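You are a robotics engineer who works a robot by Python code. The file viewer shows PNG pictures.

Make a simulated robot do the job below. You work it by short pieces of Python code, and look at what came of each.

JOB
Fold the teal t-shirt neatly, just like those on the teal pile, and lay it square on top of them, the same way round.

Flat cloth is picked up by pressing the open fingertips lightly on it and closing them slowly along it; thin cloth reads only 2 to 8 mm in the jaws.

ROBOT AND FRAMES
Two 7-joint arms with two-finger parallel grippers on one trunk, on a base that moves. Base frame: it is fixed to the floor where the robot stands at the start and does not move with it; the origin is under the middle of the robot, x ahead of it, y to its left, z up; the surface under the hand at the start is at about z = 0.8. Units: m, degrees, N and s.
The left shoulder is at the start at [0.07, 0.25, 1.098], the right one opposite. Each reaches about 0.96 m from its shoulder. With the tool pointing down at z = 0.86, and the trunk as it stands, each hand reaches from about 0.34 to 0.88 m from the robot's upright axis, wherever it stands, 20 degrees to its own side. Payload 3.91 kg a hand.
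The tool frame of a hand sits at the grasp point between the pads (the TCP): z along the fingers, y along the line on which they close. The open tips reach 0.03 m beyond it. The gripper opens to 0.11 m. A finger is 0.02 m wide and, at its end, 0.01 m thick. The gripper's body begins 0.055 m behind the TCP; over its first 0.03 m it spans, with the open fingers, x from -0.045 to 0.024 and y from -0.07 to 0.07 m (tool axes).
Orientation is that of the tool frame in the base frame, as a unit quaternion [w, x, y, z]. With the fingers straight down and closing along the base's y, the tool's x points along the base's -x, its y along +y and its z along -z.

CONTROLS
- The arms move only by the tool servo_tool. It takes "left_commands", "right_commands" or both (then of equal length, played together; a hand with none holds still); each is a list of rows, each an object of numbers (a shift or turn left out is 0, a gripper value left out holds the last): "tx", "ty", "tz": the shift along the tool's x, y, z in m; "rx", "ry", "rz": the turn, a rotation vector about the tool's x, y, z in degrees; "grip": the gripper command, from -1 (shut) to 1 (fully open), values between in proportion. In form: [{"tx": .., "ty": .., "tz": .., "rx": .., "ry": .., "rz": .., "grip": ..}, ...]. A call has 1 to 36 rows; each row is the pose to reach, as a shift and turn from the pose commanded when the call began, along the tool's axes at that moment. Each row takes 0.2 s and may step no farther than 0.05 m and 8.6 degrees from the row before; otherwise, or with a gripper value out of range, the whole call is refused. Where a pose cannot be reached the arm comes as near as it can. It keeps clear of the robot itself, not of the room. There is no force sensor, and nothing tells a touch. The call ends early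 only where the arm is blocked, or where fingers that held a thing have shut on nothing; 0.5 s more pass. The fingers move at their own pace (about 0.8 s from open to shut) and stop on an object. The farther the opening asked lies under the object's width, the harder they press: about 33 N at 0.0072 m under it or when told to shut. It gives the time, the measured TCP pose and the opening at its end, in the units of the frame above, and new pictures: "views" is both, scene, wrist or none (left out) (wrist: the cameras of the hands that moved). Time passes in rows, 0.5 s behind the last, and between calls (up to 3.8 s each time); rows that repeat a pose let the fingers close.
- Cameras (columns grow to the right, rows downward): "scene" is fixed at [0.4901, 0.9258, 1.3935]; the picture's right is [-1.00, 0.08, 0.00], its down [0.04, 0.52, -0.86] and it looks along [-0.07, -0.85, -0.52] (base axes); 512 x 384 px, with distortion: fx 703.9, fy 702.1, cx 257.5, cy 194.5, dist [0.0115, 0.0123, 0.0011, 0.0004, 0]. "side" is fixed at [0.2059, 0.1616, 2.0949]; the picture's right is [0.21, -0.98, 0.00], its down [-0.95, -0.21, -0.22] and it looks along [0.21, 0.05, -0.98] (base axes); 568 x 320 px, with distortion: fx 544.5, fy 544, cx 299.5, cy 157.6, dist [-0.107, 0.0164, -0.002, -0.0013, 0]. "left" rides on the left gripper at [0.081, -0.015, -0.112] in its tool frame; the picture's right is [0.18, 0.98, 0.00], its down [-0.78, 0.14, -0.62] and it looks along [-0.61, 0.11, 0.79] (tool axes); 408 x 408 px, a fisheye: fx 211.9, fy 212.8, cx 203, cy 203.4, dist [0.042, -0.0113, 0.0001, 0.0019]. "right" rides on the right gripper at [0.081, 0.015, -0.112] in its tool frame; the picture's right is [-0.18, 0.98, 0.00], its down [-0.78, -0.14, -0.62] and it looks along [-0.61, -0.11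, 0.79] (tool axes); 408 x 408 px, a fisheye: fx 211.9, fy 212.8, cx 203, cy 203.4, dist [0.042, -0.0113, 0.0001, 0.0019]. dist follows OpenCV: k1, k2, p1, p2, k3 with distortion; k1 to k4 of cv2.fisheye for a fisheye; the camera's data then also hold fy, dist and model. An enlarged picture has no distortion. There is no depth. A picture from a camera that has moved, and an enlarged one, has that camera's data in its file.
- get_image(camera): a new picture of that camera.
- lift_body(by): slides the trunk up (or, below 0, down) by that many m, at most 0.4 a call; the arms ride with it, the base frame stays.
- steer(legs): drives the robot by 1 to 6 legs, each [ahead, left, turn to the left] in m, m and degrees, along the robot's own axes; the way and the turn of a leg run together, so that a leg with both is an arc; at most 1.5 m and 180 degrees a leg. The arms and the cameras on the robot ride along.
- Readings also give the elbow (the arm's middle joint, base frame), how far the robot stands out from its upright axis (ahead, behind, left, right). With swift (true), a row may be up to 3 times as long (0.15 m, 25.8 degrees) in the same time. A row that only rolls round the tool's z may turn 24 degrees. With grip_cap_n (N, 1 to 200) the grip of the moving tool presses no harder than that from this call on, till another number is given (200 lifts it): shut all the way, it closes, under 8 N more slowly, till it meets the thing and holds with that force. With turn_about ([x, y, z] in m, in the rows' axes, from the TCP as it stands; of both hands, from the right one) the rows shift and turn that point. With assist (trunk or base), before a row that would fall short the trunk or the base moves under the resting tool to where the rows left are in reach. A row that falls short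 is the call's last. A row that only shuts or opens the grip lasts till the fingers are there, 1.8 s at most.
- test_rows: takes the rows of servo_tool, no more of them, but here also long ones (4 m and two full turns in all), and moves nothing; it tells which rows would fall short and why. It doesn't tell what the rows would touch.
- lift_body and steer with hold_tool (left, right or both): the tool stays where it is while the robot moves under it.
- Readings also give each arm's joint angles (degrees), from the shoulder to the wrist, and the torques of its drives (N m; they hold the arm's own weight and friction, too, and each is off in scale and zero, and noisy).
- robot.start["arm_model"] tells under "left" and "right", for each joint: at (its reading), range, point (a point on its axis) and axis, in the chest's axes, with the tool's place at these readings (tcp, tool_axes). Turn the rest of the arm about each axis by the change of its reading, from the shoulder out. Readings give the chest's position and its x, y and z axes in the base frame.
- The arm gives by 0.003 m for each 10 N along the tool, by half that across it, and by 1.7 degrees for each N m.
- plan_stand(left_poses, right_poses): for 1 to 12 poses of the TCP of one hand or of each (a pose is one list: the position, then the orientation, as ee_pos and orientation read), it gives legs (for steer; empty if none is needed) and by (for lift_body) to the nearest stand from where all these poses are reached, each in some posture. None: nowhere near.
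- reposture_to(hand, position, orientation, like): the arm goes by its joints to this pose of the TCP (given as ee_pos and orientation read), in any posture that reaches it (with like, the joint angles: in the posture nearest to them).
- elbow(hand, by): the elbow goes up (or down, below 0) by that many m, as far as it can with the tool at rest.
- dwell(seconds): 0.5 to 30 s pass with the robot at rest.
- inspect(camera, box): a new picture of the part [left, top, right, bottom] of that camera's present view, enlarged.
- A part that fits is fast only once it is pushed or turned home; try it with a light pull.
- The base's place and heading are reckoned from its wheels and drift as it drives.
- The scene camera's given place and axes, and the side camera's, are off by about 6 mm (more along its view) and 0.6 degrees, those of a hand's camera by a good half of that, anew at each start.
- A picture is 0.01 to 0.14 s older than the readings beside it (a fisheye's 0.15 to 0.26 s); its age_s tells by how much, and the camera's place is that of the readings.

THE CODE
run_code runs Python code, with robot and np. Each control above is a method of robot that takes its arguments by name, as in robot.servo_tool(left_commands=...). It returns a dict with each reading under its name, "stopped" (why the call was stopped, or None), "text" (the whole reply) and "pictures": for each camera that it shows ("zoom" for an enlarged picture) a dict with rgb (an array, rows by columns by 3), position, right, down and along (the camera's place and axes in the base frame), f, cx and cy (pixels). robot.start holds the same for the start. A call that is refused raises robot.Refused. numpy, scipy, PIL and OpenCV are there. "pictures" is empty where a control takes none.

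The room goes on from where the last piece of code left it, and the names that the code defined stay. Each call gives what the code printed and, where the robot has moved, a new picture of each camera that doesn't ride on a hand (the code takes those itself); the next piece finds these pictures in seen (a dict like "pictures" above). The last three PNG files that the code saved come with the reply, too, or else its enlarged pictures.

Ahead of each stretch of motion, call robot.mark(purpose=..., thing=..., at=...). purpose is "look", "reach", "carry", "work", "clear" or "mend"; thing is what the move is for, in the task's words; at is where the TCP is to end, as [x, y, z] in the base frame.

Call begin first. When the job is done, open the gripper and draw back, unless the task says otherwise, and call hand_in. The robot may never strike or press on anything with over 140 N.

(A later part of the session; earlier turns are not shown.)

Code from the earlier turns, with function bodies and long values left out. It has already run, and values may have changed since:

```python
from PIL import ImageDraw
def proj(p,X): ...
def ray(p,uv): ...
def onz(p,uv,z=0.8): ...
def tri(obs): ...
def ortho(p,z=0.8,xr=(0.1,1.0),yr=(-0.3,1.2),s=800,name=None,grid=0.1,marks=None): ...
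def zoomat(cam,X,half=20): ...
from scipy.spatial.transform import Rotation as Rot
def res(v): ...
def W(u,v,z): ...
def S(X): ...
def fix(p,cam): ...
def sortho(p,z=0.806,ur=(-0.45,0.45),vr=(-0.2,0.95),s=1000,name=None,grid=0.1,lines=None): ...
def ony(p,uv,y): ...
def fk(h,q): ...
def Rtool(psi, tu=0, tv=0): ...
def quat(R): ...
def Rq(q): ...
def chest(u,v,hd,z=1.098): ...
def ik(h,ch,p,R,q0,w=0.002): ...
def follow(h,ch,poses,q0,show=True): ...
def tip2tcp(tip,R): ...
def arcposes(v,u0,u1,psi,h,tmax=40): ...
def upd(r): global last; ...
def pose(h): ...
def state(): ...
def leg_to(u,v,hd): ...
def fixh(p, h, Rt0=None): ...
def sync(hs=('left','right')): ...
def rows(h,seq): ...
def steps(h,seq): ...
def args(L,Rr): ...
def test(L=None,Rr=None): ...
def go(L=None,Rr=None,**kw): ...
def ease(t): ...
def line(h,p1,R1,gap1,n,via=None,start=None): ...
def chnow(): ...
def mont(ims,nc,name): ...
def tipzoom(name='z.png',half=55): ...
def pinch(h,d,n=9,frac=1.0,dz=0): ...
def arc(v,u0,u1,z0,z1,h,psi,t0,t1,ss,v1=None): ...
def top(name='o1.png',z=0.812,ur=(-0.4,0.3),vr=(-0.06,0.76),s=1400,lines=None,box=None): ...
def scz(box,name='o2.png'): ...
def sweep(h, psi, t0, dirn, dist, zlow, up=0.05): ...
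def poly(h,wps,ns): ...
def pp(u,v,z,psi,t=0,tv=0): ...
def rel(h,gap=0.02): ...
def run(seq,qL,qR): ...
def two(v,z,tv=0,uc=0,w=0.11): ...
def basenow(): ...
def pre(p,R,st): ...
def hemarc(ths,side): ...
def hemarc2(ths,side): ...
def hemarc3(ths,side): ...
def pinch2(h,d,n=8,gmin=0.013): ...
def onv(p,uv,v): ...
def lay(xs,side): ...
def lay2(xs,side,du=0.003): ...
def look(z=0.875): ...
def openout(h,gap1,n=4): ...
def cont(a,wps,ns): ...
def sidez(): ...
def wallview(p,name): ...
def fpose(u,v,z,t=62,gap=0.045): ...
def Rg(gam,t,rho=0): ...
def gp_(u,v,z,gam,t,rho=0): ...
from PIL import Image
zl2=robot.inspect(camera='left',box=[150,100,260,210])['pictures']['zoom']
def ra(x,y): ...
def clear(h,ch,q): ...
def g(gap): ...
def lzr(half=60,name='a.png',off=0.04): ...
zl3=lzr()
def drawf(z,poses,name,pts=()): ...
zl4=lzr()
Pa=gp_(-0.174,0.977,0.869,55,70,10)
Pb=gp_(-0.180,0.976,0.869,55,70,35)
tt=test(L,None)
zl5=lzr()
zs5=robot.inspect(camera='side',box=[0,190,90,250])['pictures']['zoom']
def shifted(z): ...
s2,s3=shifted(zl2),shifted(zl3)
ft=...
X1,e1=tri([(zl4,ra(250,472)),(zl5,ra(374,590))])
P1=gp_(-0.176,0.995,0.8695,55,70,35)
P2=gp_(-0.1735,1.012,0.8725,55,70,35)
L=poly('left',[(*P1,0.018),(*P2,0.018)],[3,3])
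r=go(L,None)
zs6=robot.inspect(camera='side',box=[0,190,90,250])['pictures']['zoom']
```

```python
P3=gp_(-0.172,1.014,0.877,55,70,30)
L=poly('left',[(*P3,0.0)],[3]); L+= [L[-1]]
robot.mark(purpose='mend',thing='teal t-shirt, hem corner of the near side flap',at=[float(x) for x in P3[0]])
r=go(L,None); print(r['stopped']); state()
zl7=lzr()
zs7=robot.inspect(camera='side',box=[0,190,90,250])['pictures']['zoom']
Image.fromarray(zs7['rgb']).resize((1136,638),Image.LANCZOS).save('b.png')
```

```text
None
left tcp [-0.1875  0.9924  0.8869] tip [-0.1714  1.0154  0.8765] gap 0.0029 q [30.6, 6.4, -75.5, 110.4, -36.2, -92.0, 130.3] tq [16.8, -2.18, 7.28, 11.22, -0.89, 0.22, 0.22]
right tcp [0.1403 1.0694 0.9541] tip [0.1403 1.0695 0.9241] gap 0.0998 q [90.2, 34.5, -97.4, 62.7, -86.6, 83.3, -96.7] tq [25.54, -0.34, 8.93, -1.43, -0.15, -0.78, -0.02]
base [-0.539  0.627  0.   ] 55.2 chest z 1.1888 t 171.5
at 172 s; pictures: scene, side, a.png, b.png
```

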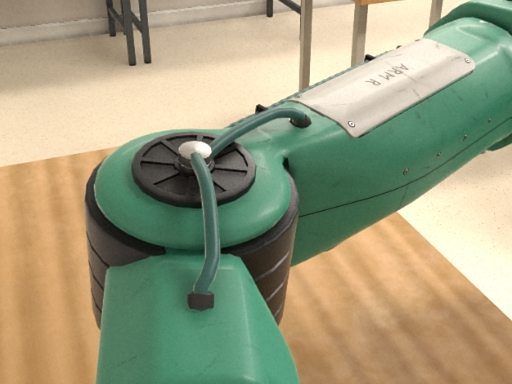

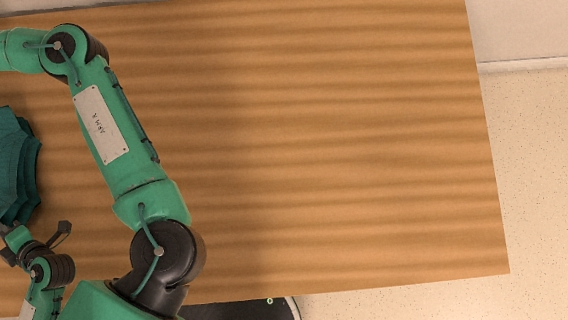

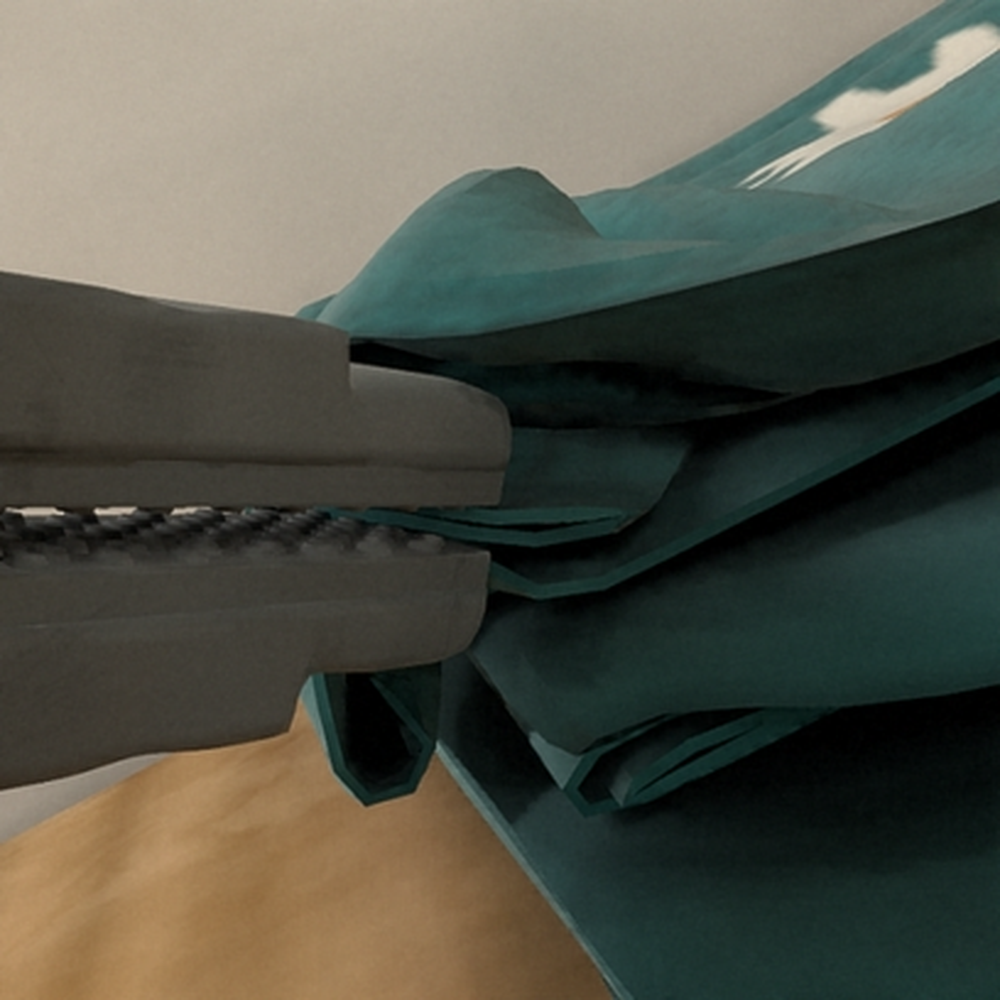

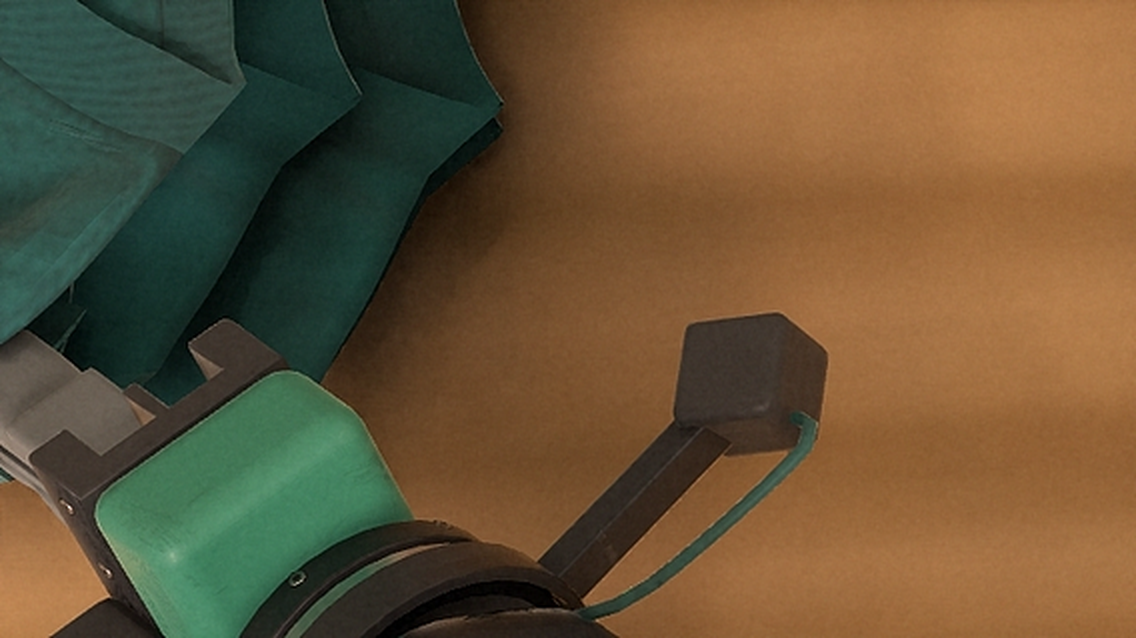

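```python
P4=gp_(-0.128,1.001,0.878,55,70,12)
L=line('left',*P4,0.0,8,via=gp_(-0.155,1.004,0.880,55,70,20)[0])
tt=test(L,None)
if 'short' not in tt['text']:
    robot.mark(purpose='mend',thing='teal t-shirt, near side flap tucked in',at=[float(x) for x in P4[0]])
    r=go(L,None); print(r['stopped']); state()
zl8=lzr(half=95)
zs8=robot.inspect(camera='side',box=[0,190,90,250])['pictures']['zoom']
Image.fromarray(zs8['rgb']).resize((1136,638),Image.LANCZOS).save('b.png')
```

```text
steps (np.float64(0.007), np.float64(2.8)) None
every row is in reach
None
left tcp [-0.1431  0.9792  0.8878] tip [-0.127   1.0024  0.8775] gap 0.0029 q [27.9, -1.1, -71.5, 102.9, -39.9, -88.1, 145.0] tq [15.52, -5.6, 5.82, 10.05, -0.86, 0.52, 0.31]
right tcp [0.1402 1.0696 0.9541] tip [0.1401 1.0696 0.9241] gap 0.0998 q [90.2, 34.4, -97.4, 62.7, -86.6, 83.4, -96.6] tq [25.42, 0.11, 8.88, -0.42, -0.13, -0.75, -0.03]
base [-0.539  0.627  0.   ] 55.2 chest z 1.1886 t 173.8
at 174 s; pictures: scene, side, a.png, b.png
```

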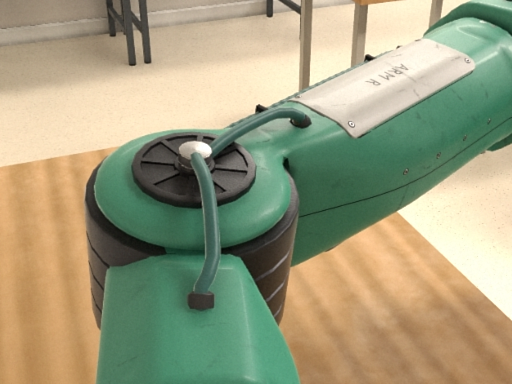

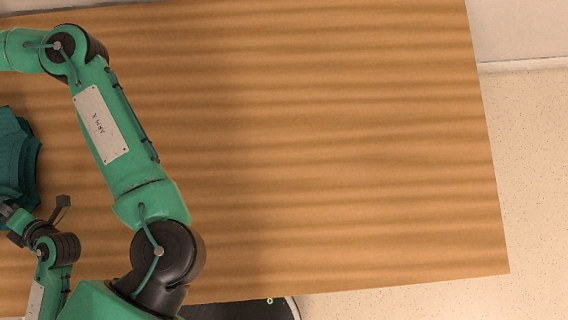

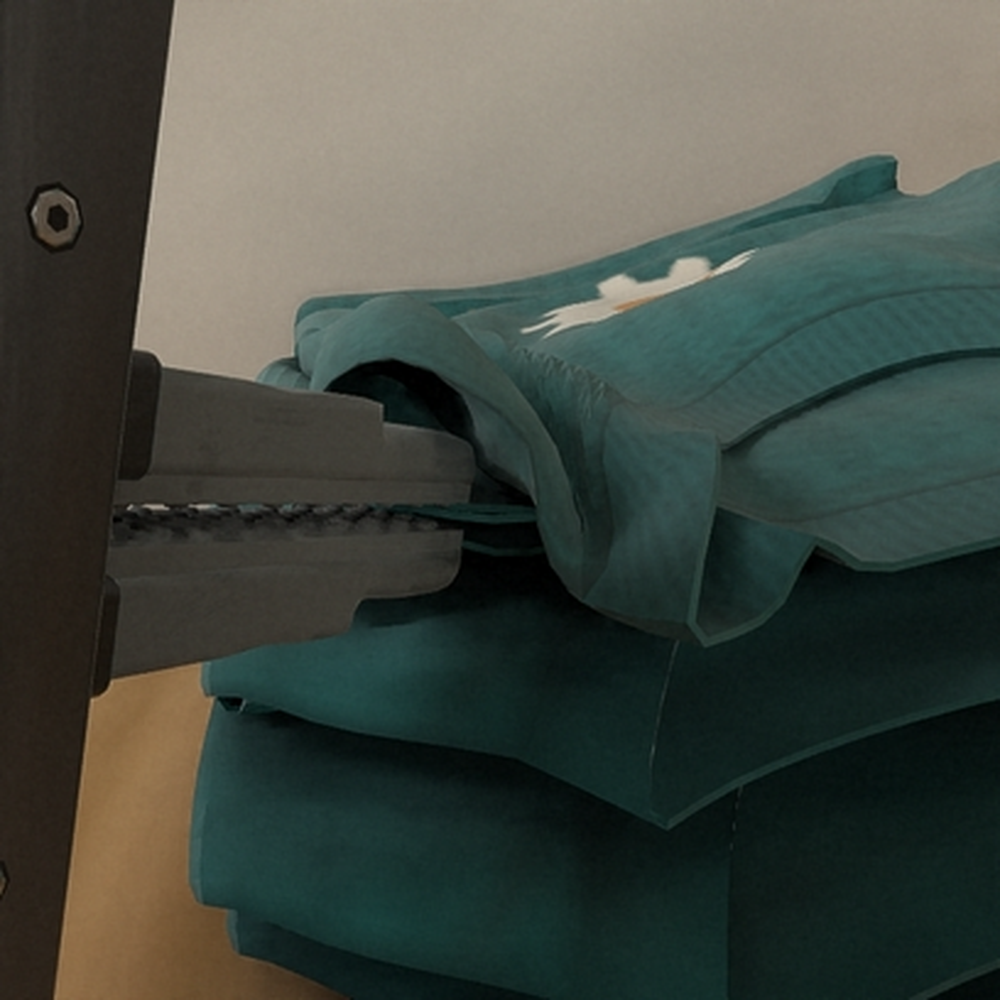

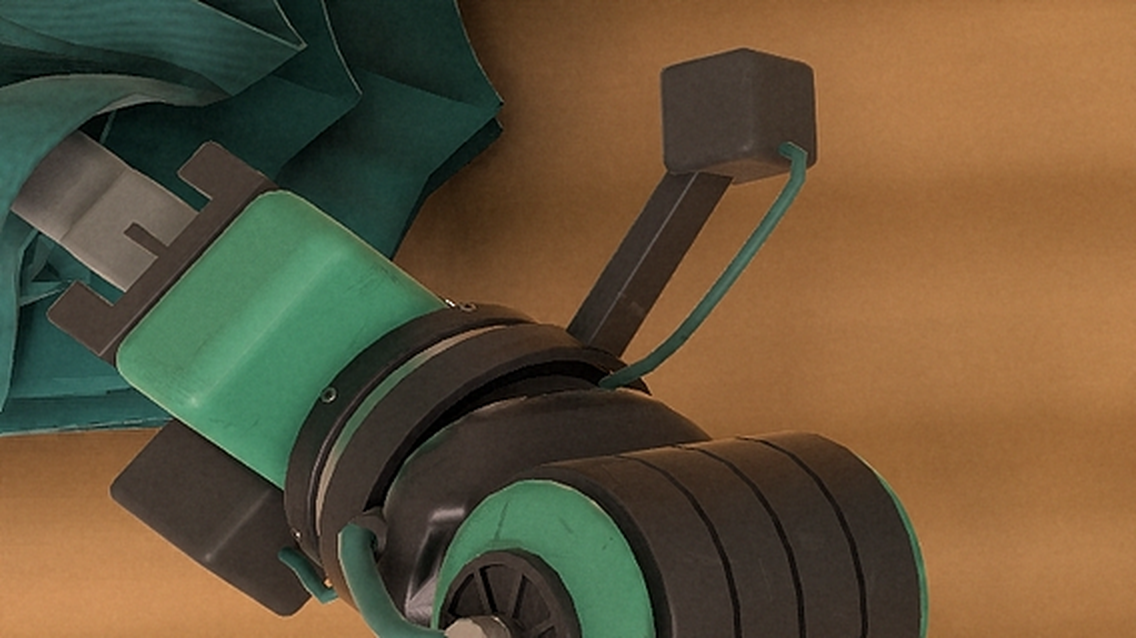

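```python
P5=gp_(-0.120,0.999,0.877,55,70,8); P6=gp_(-0.120,0.999,0.880,55,70,8); P7=gp_(-0.124,0.972,0.881,55,70,8); P8=gp_(-0.150,0.935,0.905,55,65,5)
L=poly('left',[(*P5,0.0),(*P6,0.012),(*P7,0.012),(*P8,0.012)],[2,2,4,4])
tt=test(L,None)
if 'short' not in tt['text']:
    robot.mark(purpose='mend',thing='teal t-shirt, near side flap tucked in and let go',at=[float(x) for x in P8[0]])
    r=go(L,None); print(r['stopped']); state()
zl9=lzr(half=95,off=0.07)
zs9=robot.inspect(camera='side',box=[0,170,120,250])['pictures']['zoom']
Image.fromarray(zs9['rgb']).resize((1136,638),Image.LANCZOS).save('b.png')
```

```text
steps (np.float64(0.013), np.float64(2.0)) None
every row is in reach
None
left tcp [-0.1646  0.9138  0.9171] tip [-0.1491  0.9361  0.9044] gap 0.0116 q [23.5, -6.4, -73.0, 109.2, -41.6, -97.6, 145.5] tq [13.22, -5.84, 4.32, 9.1, -0.8, 0.44, 0.1]
right tcp [0.1403 1.0693 0.9541] tip [0.1403 1.0694 0.9241] gap 0.0998 q [90.2, 34.4, -97.4, 62.7, -86.6, 83.4, -96.7] tq [25.67, -0.16, 8.96, -1.36, -0.15, -0.63, -0.07]
base [-0.539  0.627  0.   ] 55.2 chest z 1.189 t 176.7
at 177 s; pictures: scene, side, a.png, b.png
```

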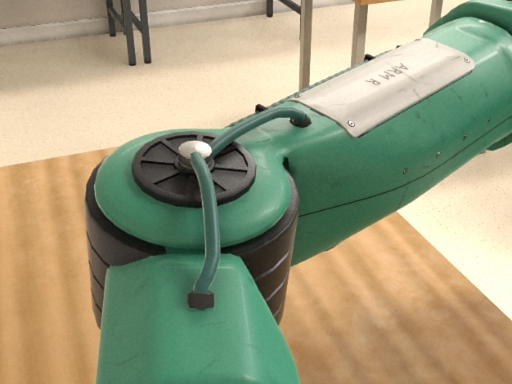

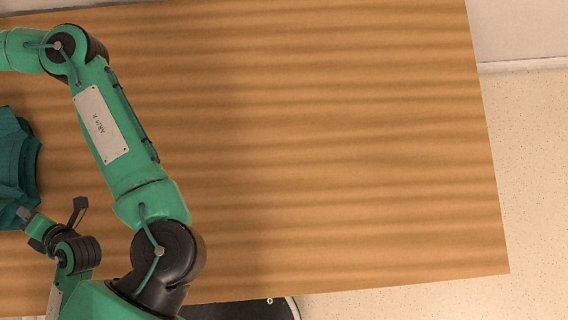

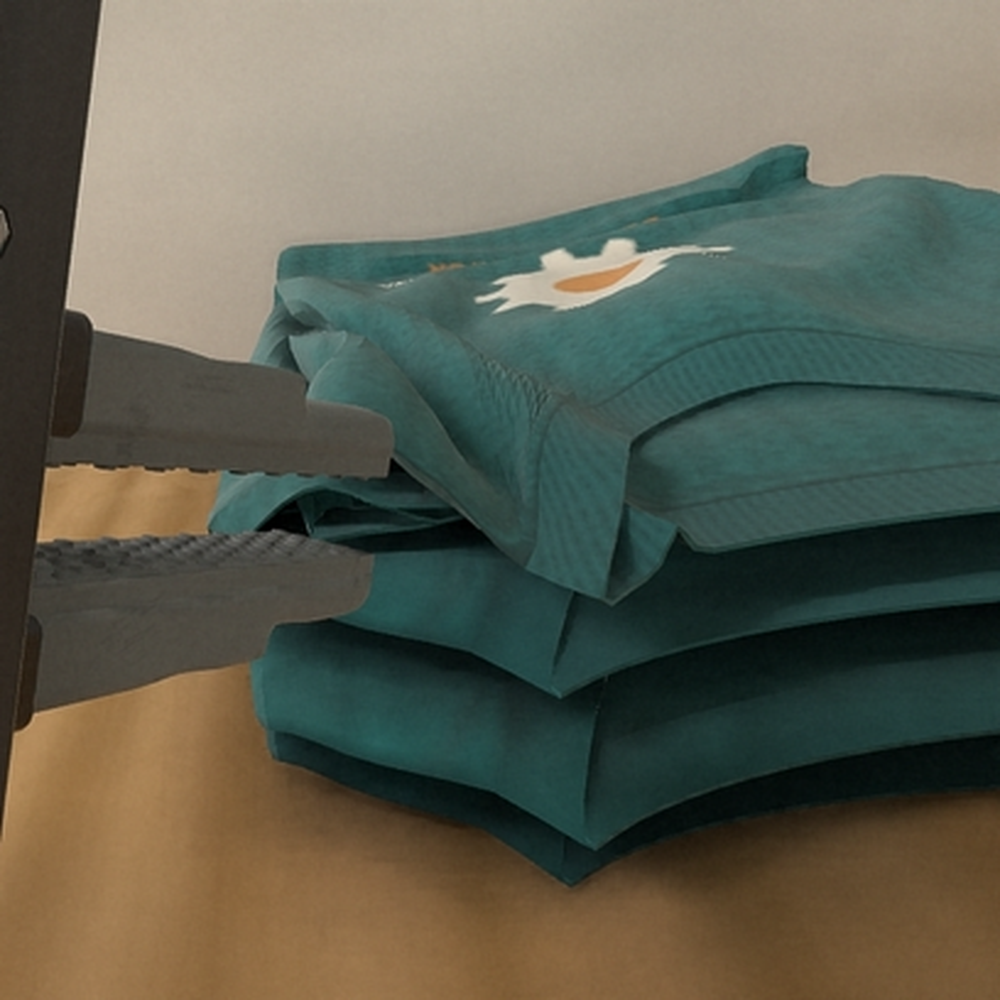

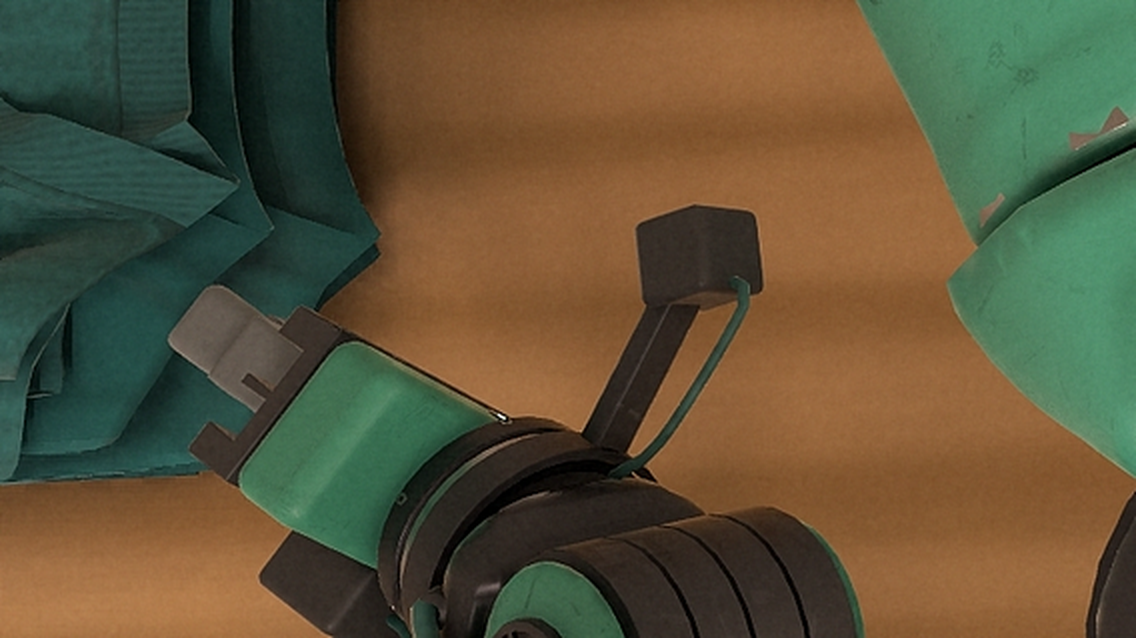

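```python
zl10=lzr(half=45,off=0.06,name='a.png')
look(z=0.875)
zb=robot.inspect(camera='side',box=[0,180,66,240])['pictures']['zoom']
sortho(fix(zb,'side'),z=0.87,ur=(-0.22,-0.06),vr=(0.90,1.06),s=5500,grid=0.02).save('b.png')
```

```text
at 177 s; pictures: a.png, o1.png, b.png
```

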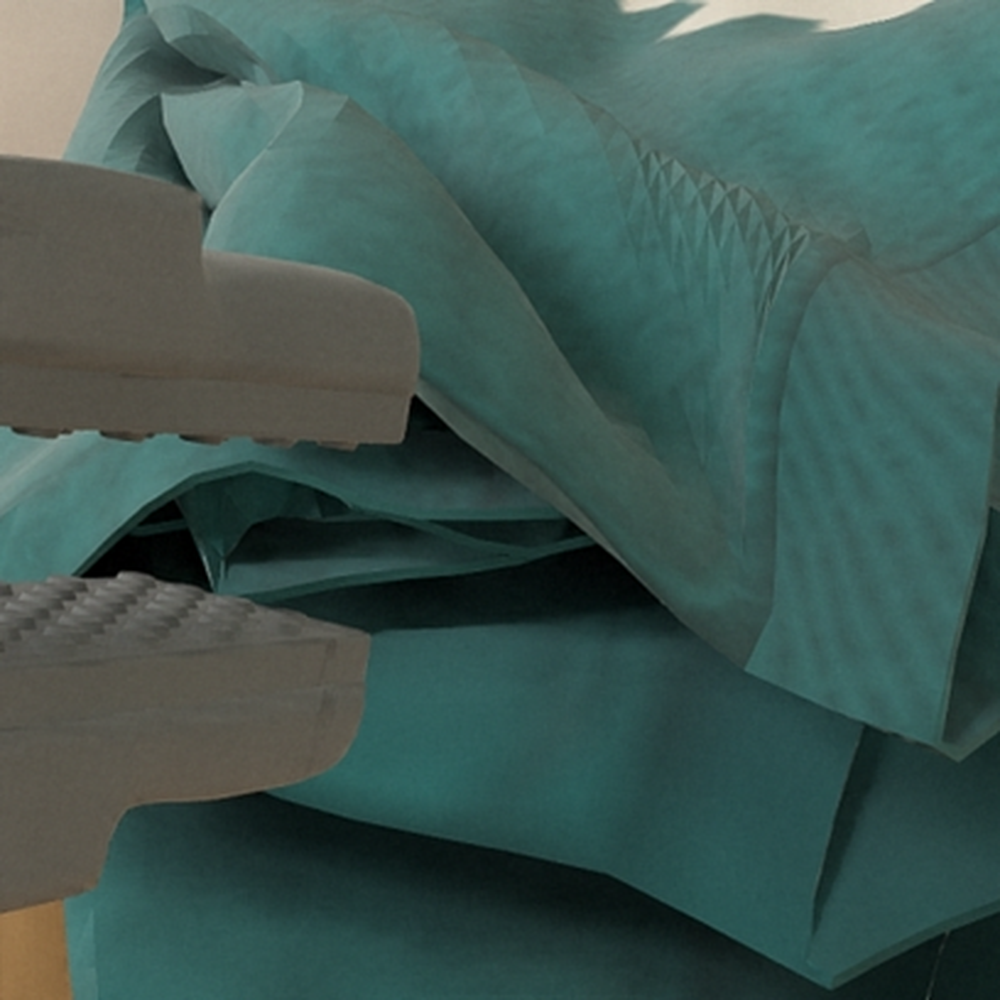

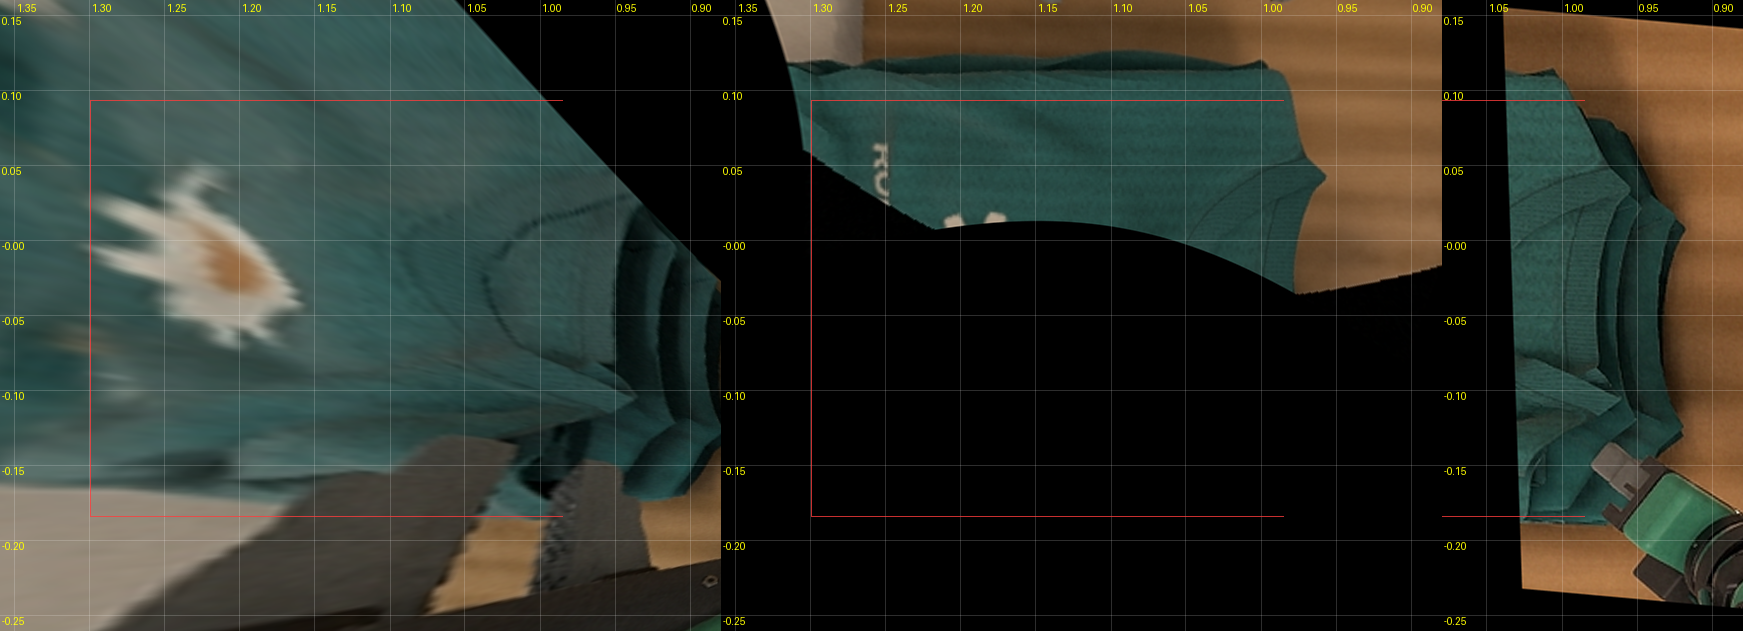

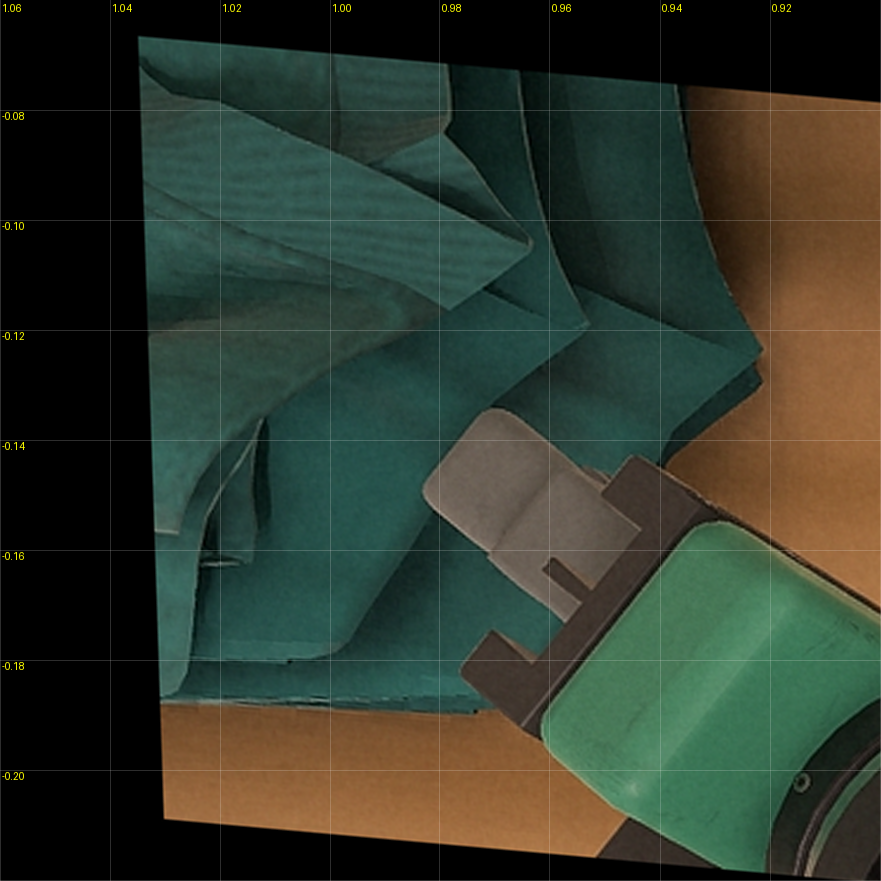

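```python
Pb=gp_(-0.149,0.972,0.885,55,70,30)
L=line('left',*Pb,0.018,5)
tt=test(L,None)
if 'short' not in tt['text']:
    robot.mark(purpose='mend',thing='teal t-shirt, near shoulder',at=[float(x) for x in Pb[0]])
    r=go(L,None); print(r['stopped']); state()
zl11=lzr()
zb=robot.inspect(camera='side',box=[0,180,66,240])['pictures']['zoom']
sortho(fix(zb,'side'),z=0.87,ur=(-0.22,-0.06),vr=(0.90,1.06),s=5500,grid=0.02).save('b.png')
```

```text
steps (np.float64(0.011), np.float64(6.3)) None
every row is in reach
None
left tcp [-0.1643  0.9503  0.8939] tip [-0.1482  0.9734  0.8836] gap 0.0177 q [30.1, 0.2, -77.7, 107.1, -39.0, -95.0, 129.8] tq [16.59, -4.41, 5.88, 10.46, -1.04, 0.44, 0.27]
right tcp [0.1404 1.0695 0.954 ] tip [0.1403 1.0696 0.924 ] gap 0.0998 q [90.2, 34.4, -97.4, 62.7, -86.6, 83.4, -96.6] tq [26.21, 0.89, 9.08, -0.31, -0.15, -0.71, -0.11]
base [-0.539  0.627  0.   ] 55.2 chest z 1.1888 t 178.2
at 178 s; pictures: scene, side, a.png, b.png
```

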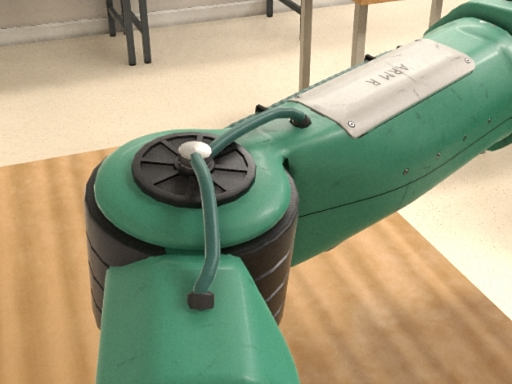

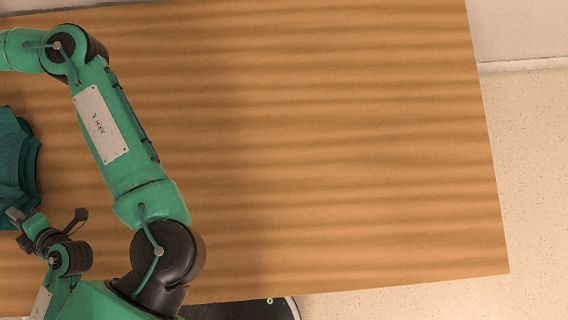

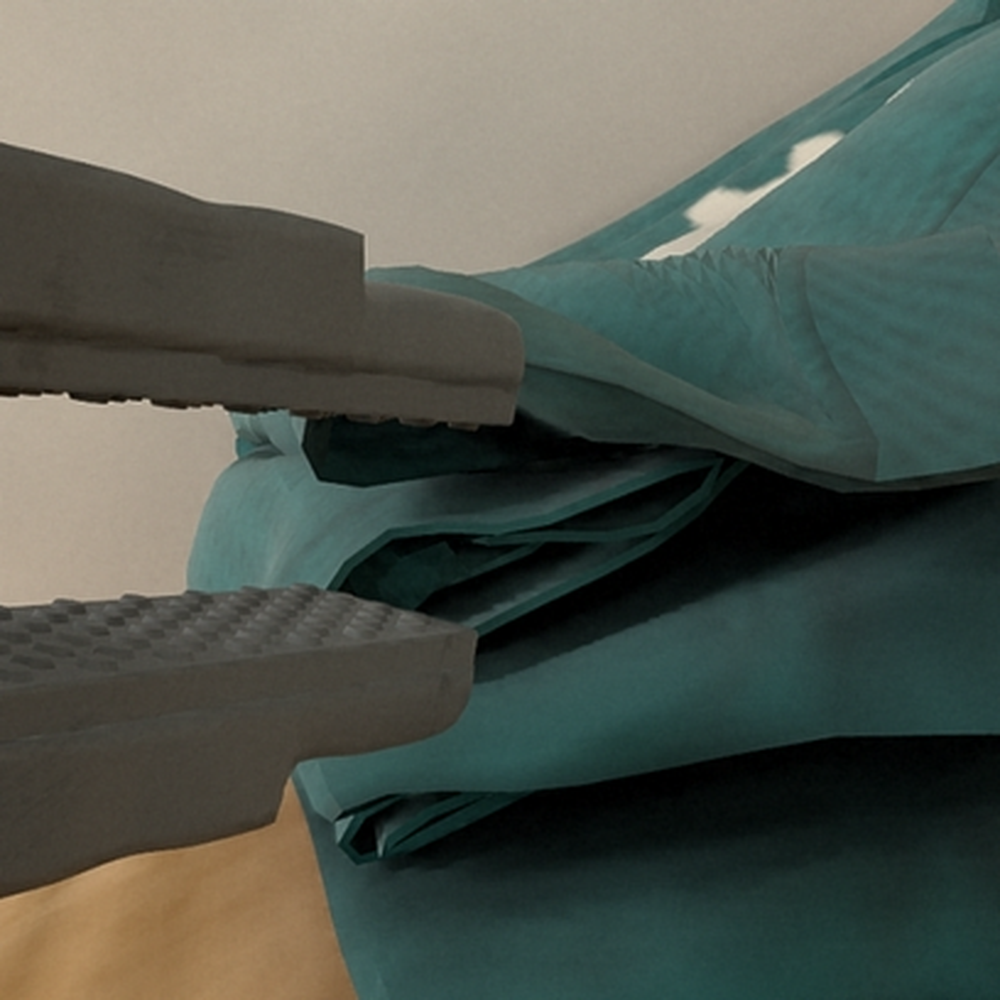

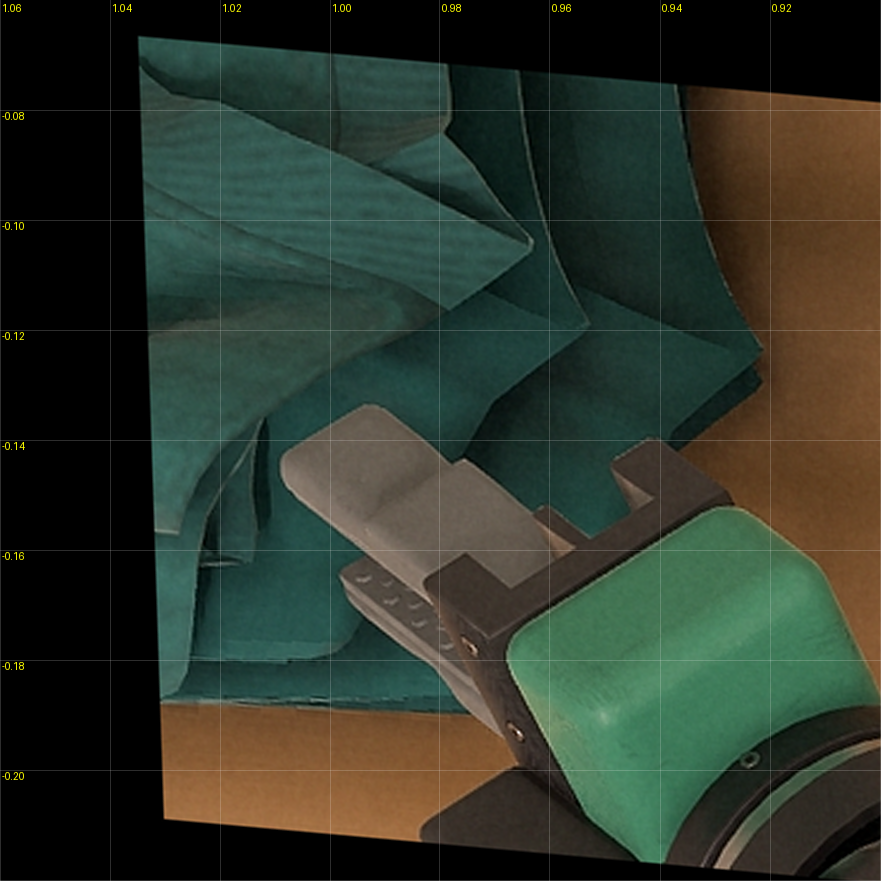

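```python
ZS=fix(zb,'side'); cs=S(ZS['position'])
def sidept(u,v,z):
    a=np.array([u,v,0.87]); b=a+(cs-a)*(z-0.87)/(cs[2]-0.87); return W(b[0]+0.004,b[1]-0.010,z)
I=Image.fromarray(zl11['rgb']).resize((1000,1000),Image.LANCZOS).rotate(-90); d=ImageDraw.Draw(I)
for (u_,v_),col in zip([(-0.156,1.028),(-0.145,1.023),(-0.135,1.012),(-0.125,0.996),(-0.116,0.979),(-0.16,1.022)],['red','yellow','lime','cyan','magenta','white']):
    for z_ in (0.865,0.875,0.885,0.895):
        q=proj(zl11,sidept(u_,v_,z_))/0.408; x_,y_=1000-q[1],q[0]; d.ellipse([x_-3,y_-3,x_+3,y_+3],fill=col); d.text((x_+5,y_-5),f'{z_:.3f}',fill=col)
I.save('a.png')
P1=gp_(-0.143,0.992,0.888,55,70,30); P2=gp_(-0.139,1.007,0.887,55,70,30)
drawf(zl11,[((*P1,0.018),(255,0,0)),((*P2,0.018),(255,255,0))],'b.png')
drawf(zl10,[((*P1,0.018),(255,0,0)),((*P2,0.018),(255,255,0))],'c.png')
```

```text
at 178 s; pictures: a.png, b.png, c.png
```

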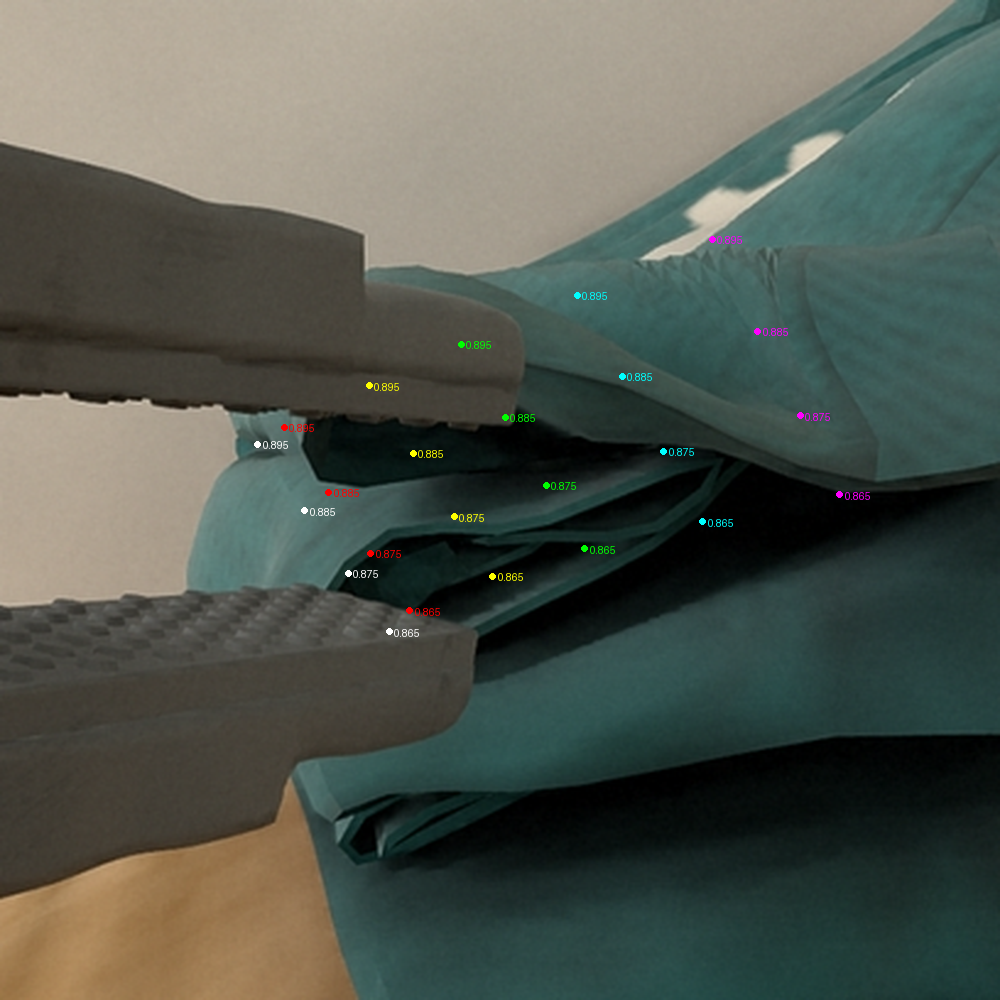

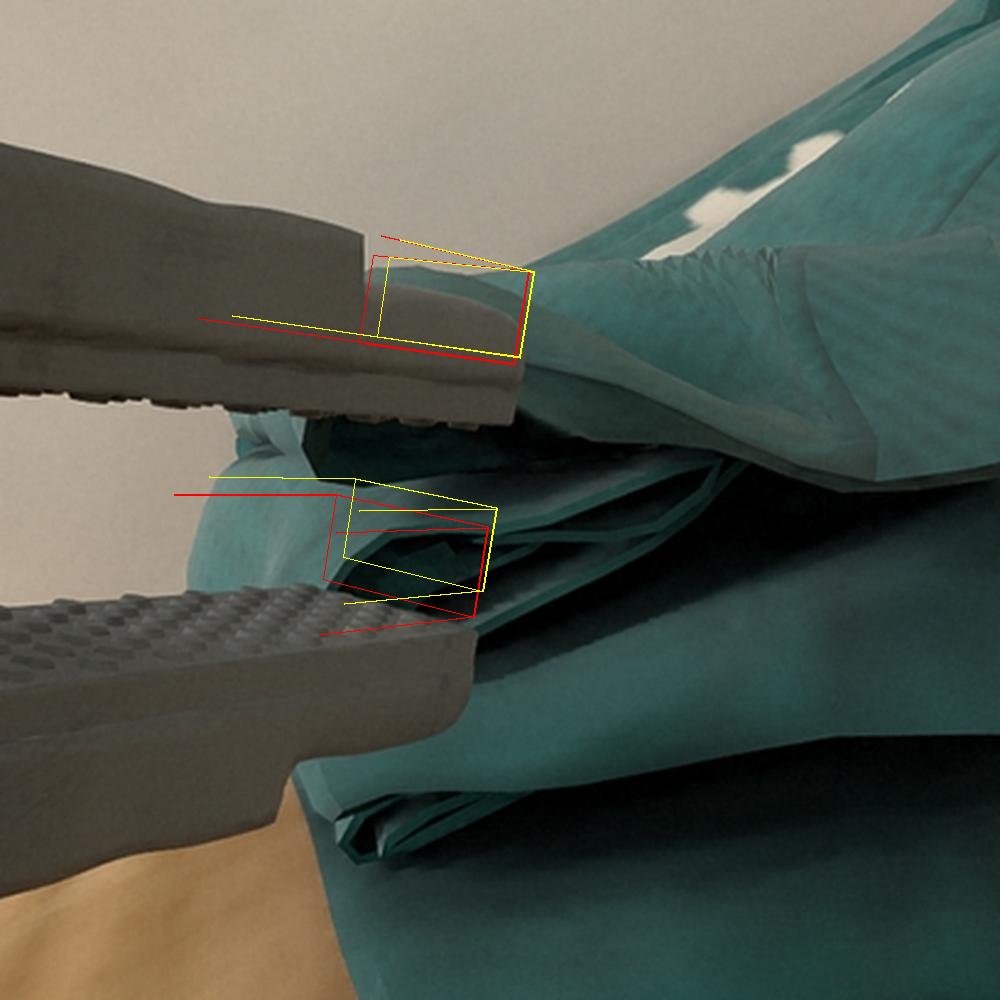

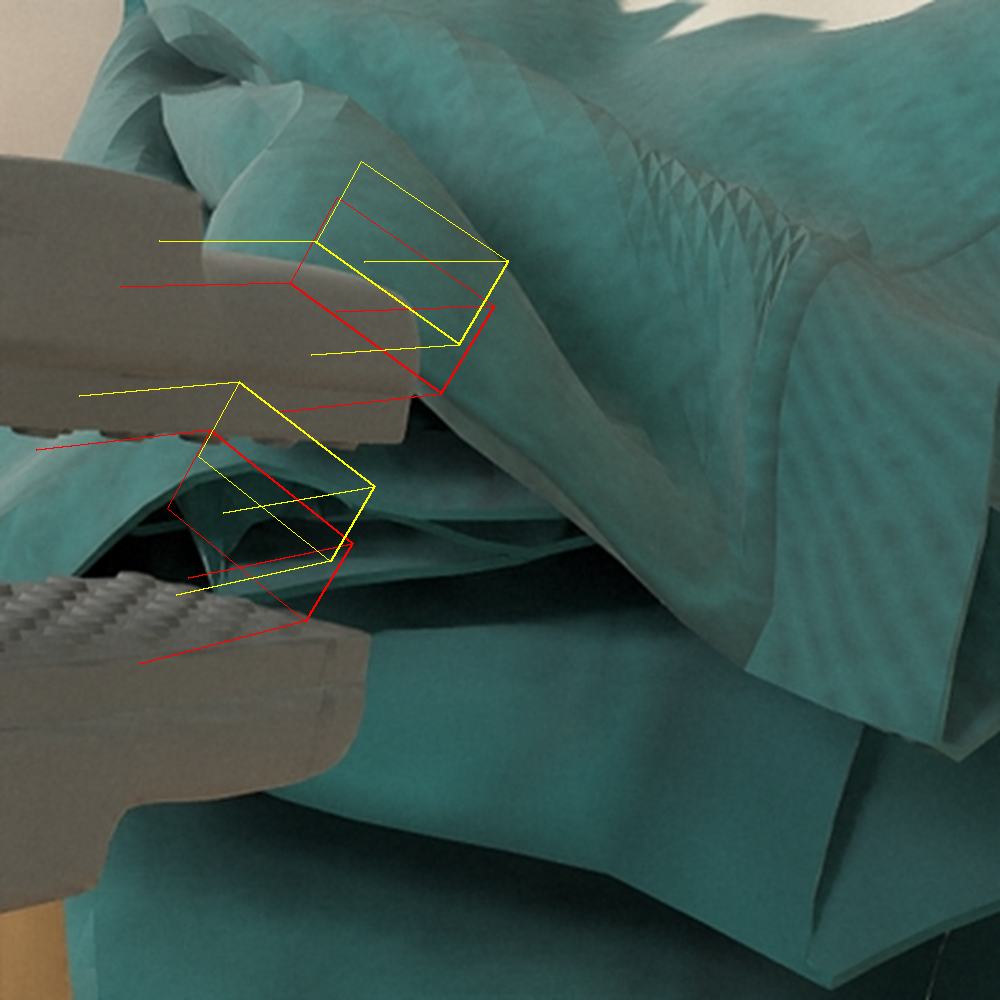

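```python
P1=gp_(-0.141,0.976,0.896,55,70,30); P2=gp_(-0.135,1.000,0.894,55,70,30)
L=poly('left',[(*P1,0.018),(*P2,0.018),(*P2,0.0)],[2,3,2]); L+=[L[-1]]
robot.mark(purpose='mend',thing='teal t-shirt, near shoulder',at=[float(x) for x in P2[0]])
r=go(L,None); print(r['stopped']); state()
zl12=lzr()
zb=robot.inspect(camera='side',box=[0,180,66,240])['pictures']['zoom']
sortho(fix(zb,'side'),z=0.87,ur=(-0.22,-0.06),vr=(0.90,1.06),s=5500,grid=0.02).save('b.png')
```

```text
None
left tcp [-0.1499  0.9779  0.9036] tip [-0.1338  1.001   0.8933] gap 0.0023 q [32.3, 0.4, -74.8, 105.5, -36.1, -92.7, 128.9] tq [17.6, -3.88, 6.86, 9.47, -0.83, 0.35, 0.22]
right tcp [0.1403 1.0695 0.9541] tip [0.1402 1.0696 0.9241] gap 0.0998 q [90.2, 34.4, -97.4, 62.7, -86.6, 83.3, -96.6] tq [25.06, 0.49, 8.95, -1.08, -0.12, -0.72, -0.1]
base [-0.539  0.627  0.   ] 55.2 chest z 1.1895 t 189.8
at 190 s; pictures: scene, side, a.png, b.png
```

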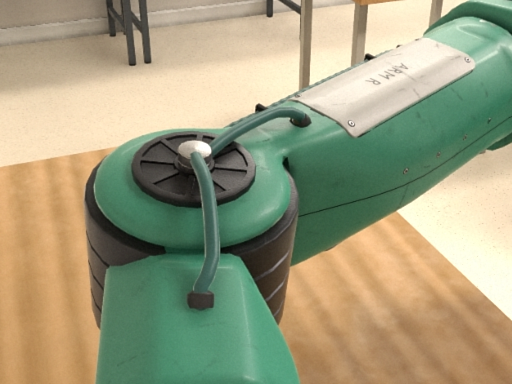

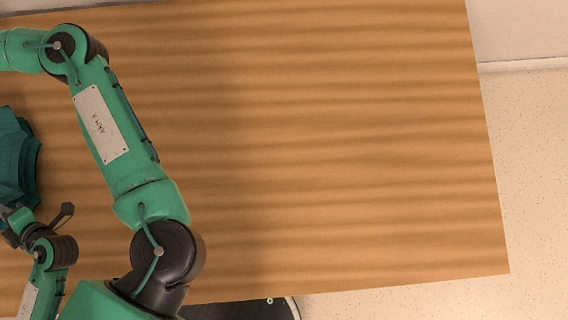

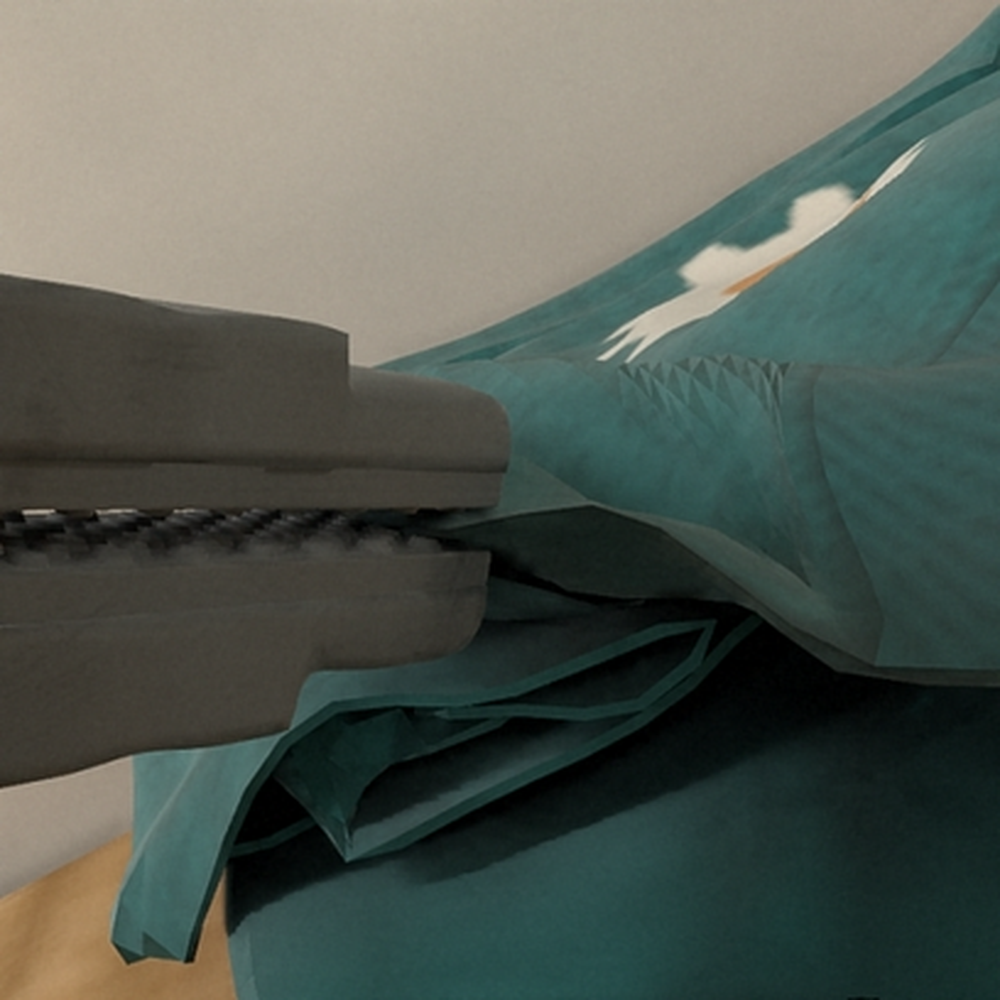

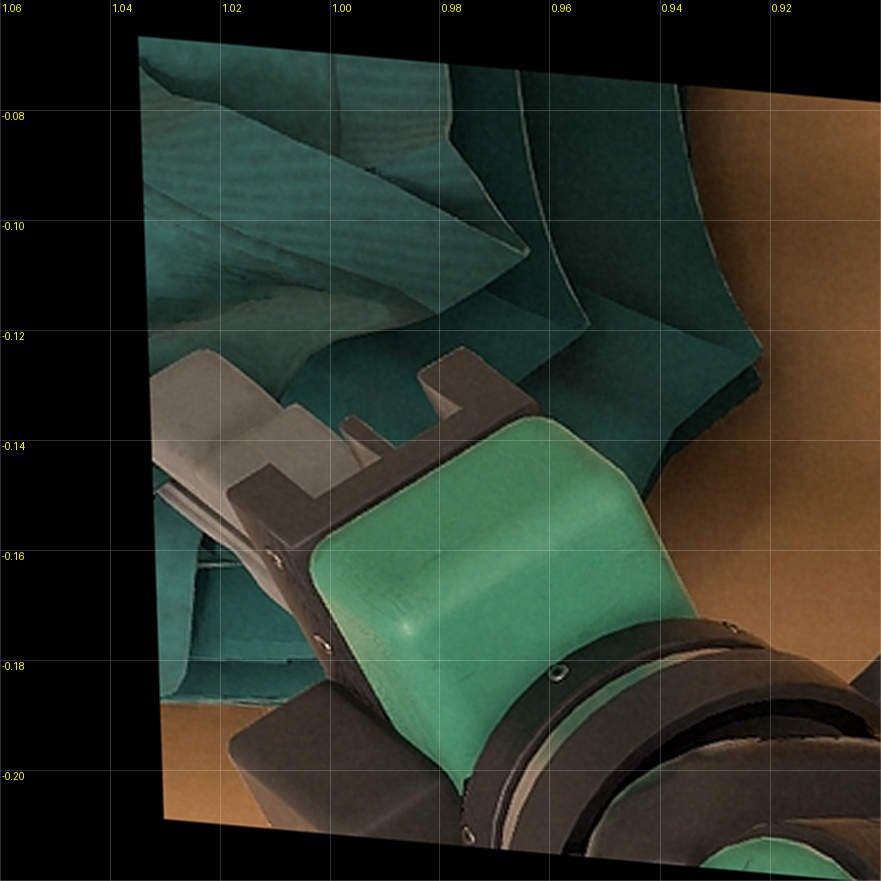

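```python
P3=gp_(-0.160,0.993,0.878,55,70,0)
L=line('left',*P3,0.0,6,via=gp_(-0.152,0.994,0.890,55,70,15)[0])
robot.mark(purpose='mend',thing='teal t-shirt, near shoulder drawn flat',at=[float(x) for x in P3[0]])
r=go(L,None); print(r['stopped']); state()
zl13=lzr(half=95,off=0.06)
zb=robot.inspect(camera='side',box=[0,160,90,240])['pictures']['zoom']
sortho(fix(zb,'side'),z=0.87,ur=(-0.22,-0.02),vr=(0.90,1.06),s=4500,grid=0.02).save('b.png')
```

```text
None
left tcp [-0.1751  0.9714  0.8879] tip [-0.159   0.9945  0.8775] gap 0.0026 q [23.2, 1.2, -70.4, 108.5, -42.9, -88.1, 154.2] tq [14.35, -3.04, 5.77, 10.2, -1.0, 0.6, 0.27]
right tcp [0.1403 1.0694 0.954 ] tip [0.1403 1.0695 0.924 ] gap 0.0998 q [90.2, 34.4, -97.4, 62.7, -86.6, 83.4, -96.7] tq [24.81, -0.05, 8.89, -0.74, -0.16, -0.67, -0.08]
base [-0.539  0.627  0.   ] 55.2 chest z 1.1888 t 191.3
at 192 s; pictures: scene, side, a.png, b.png
```

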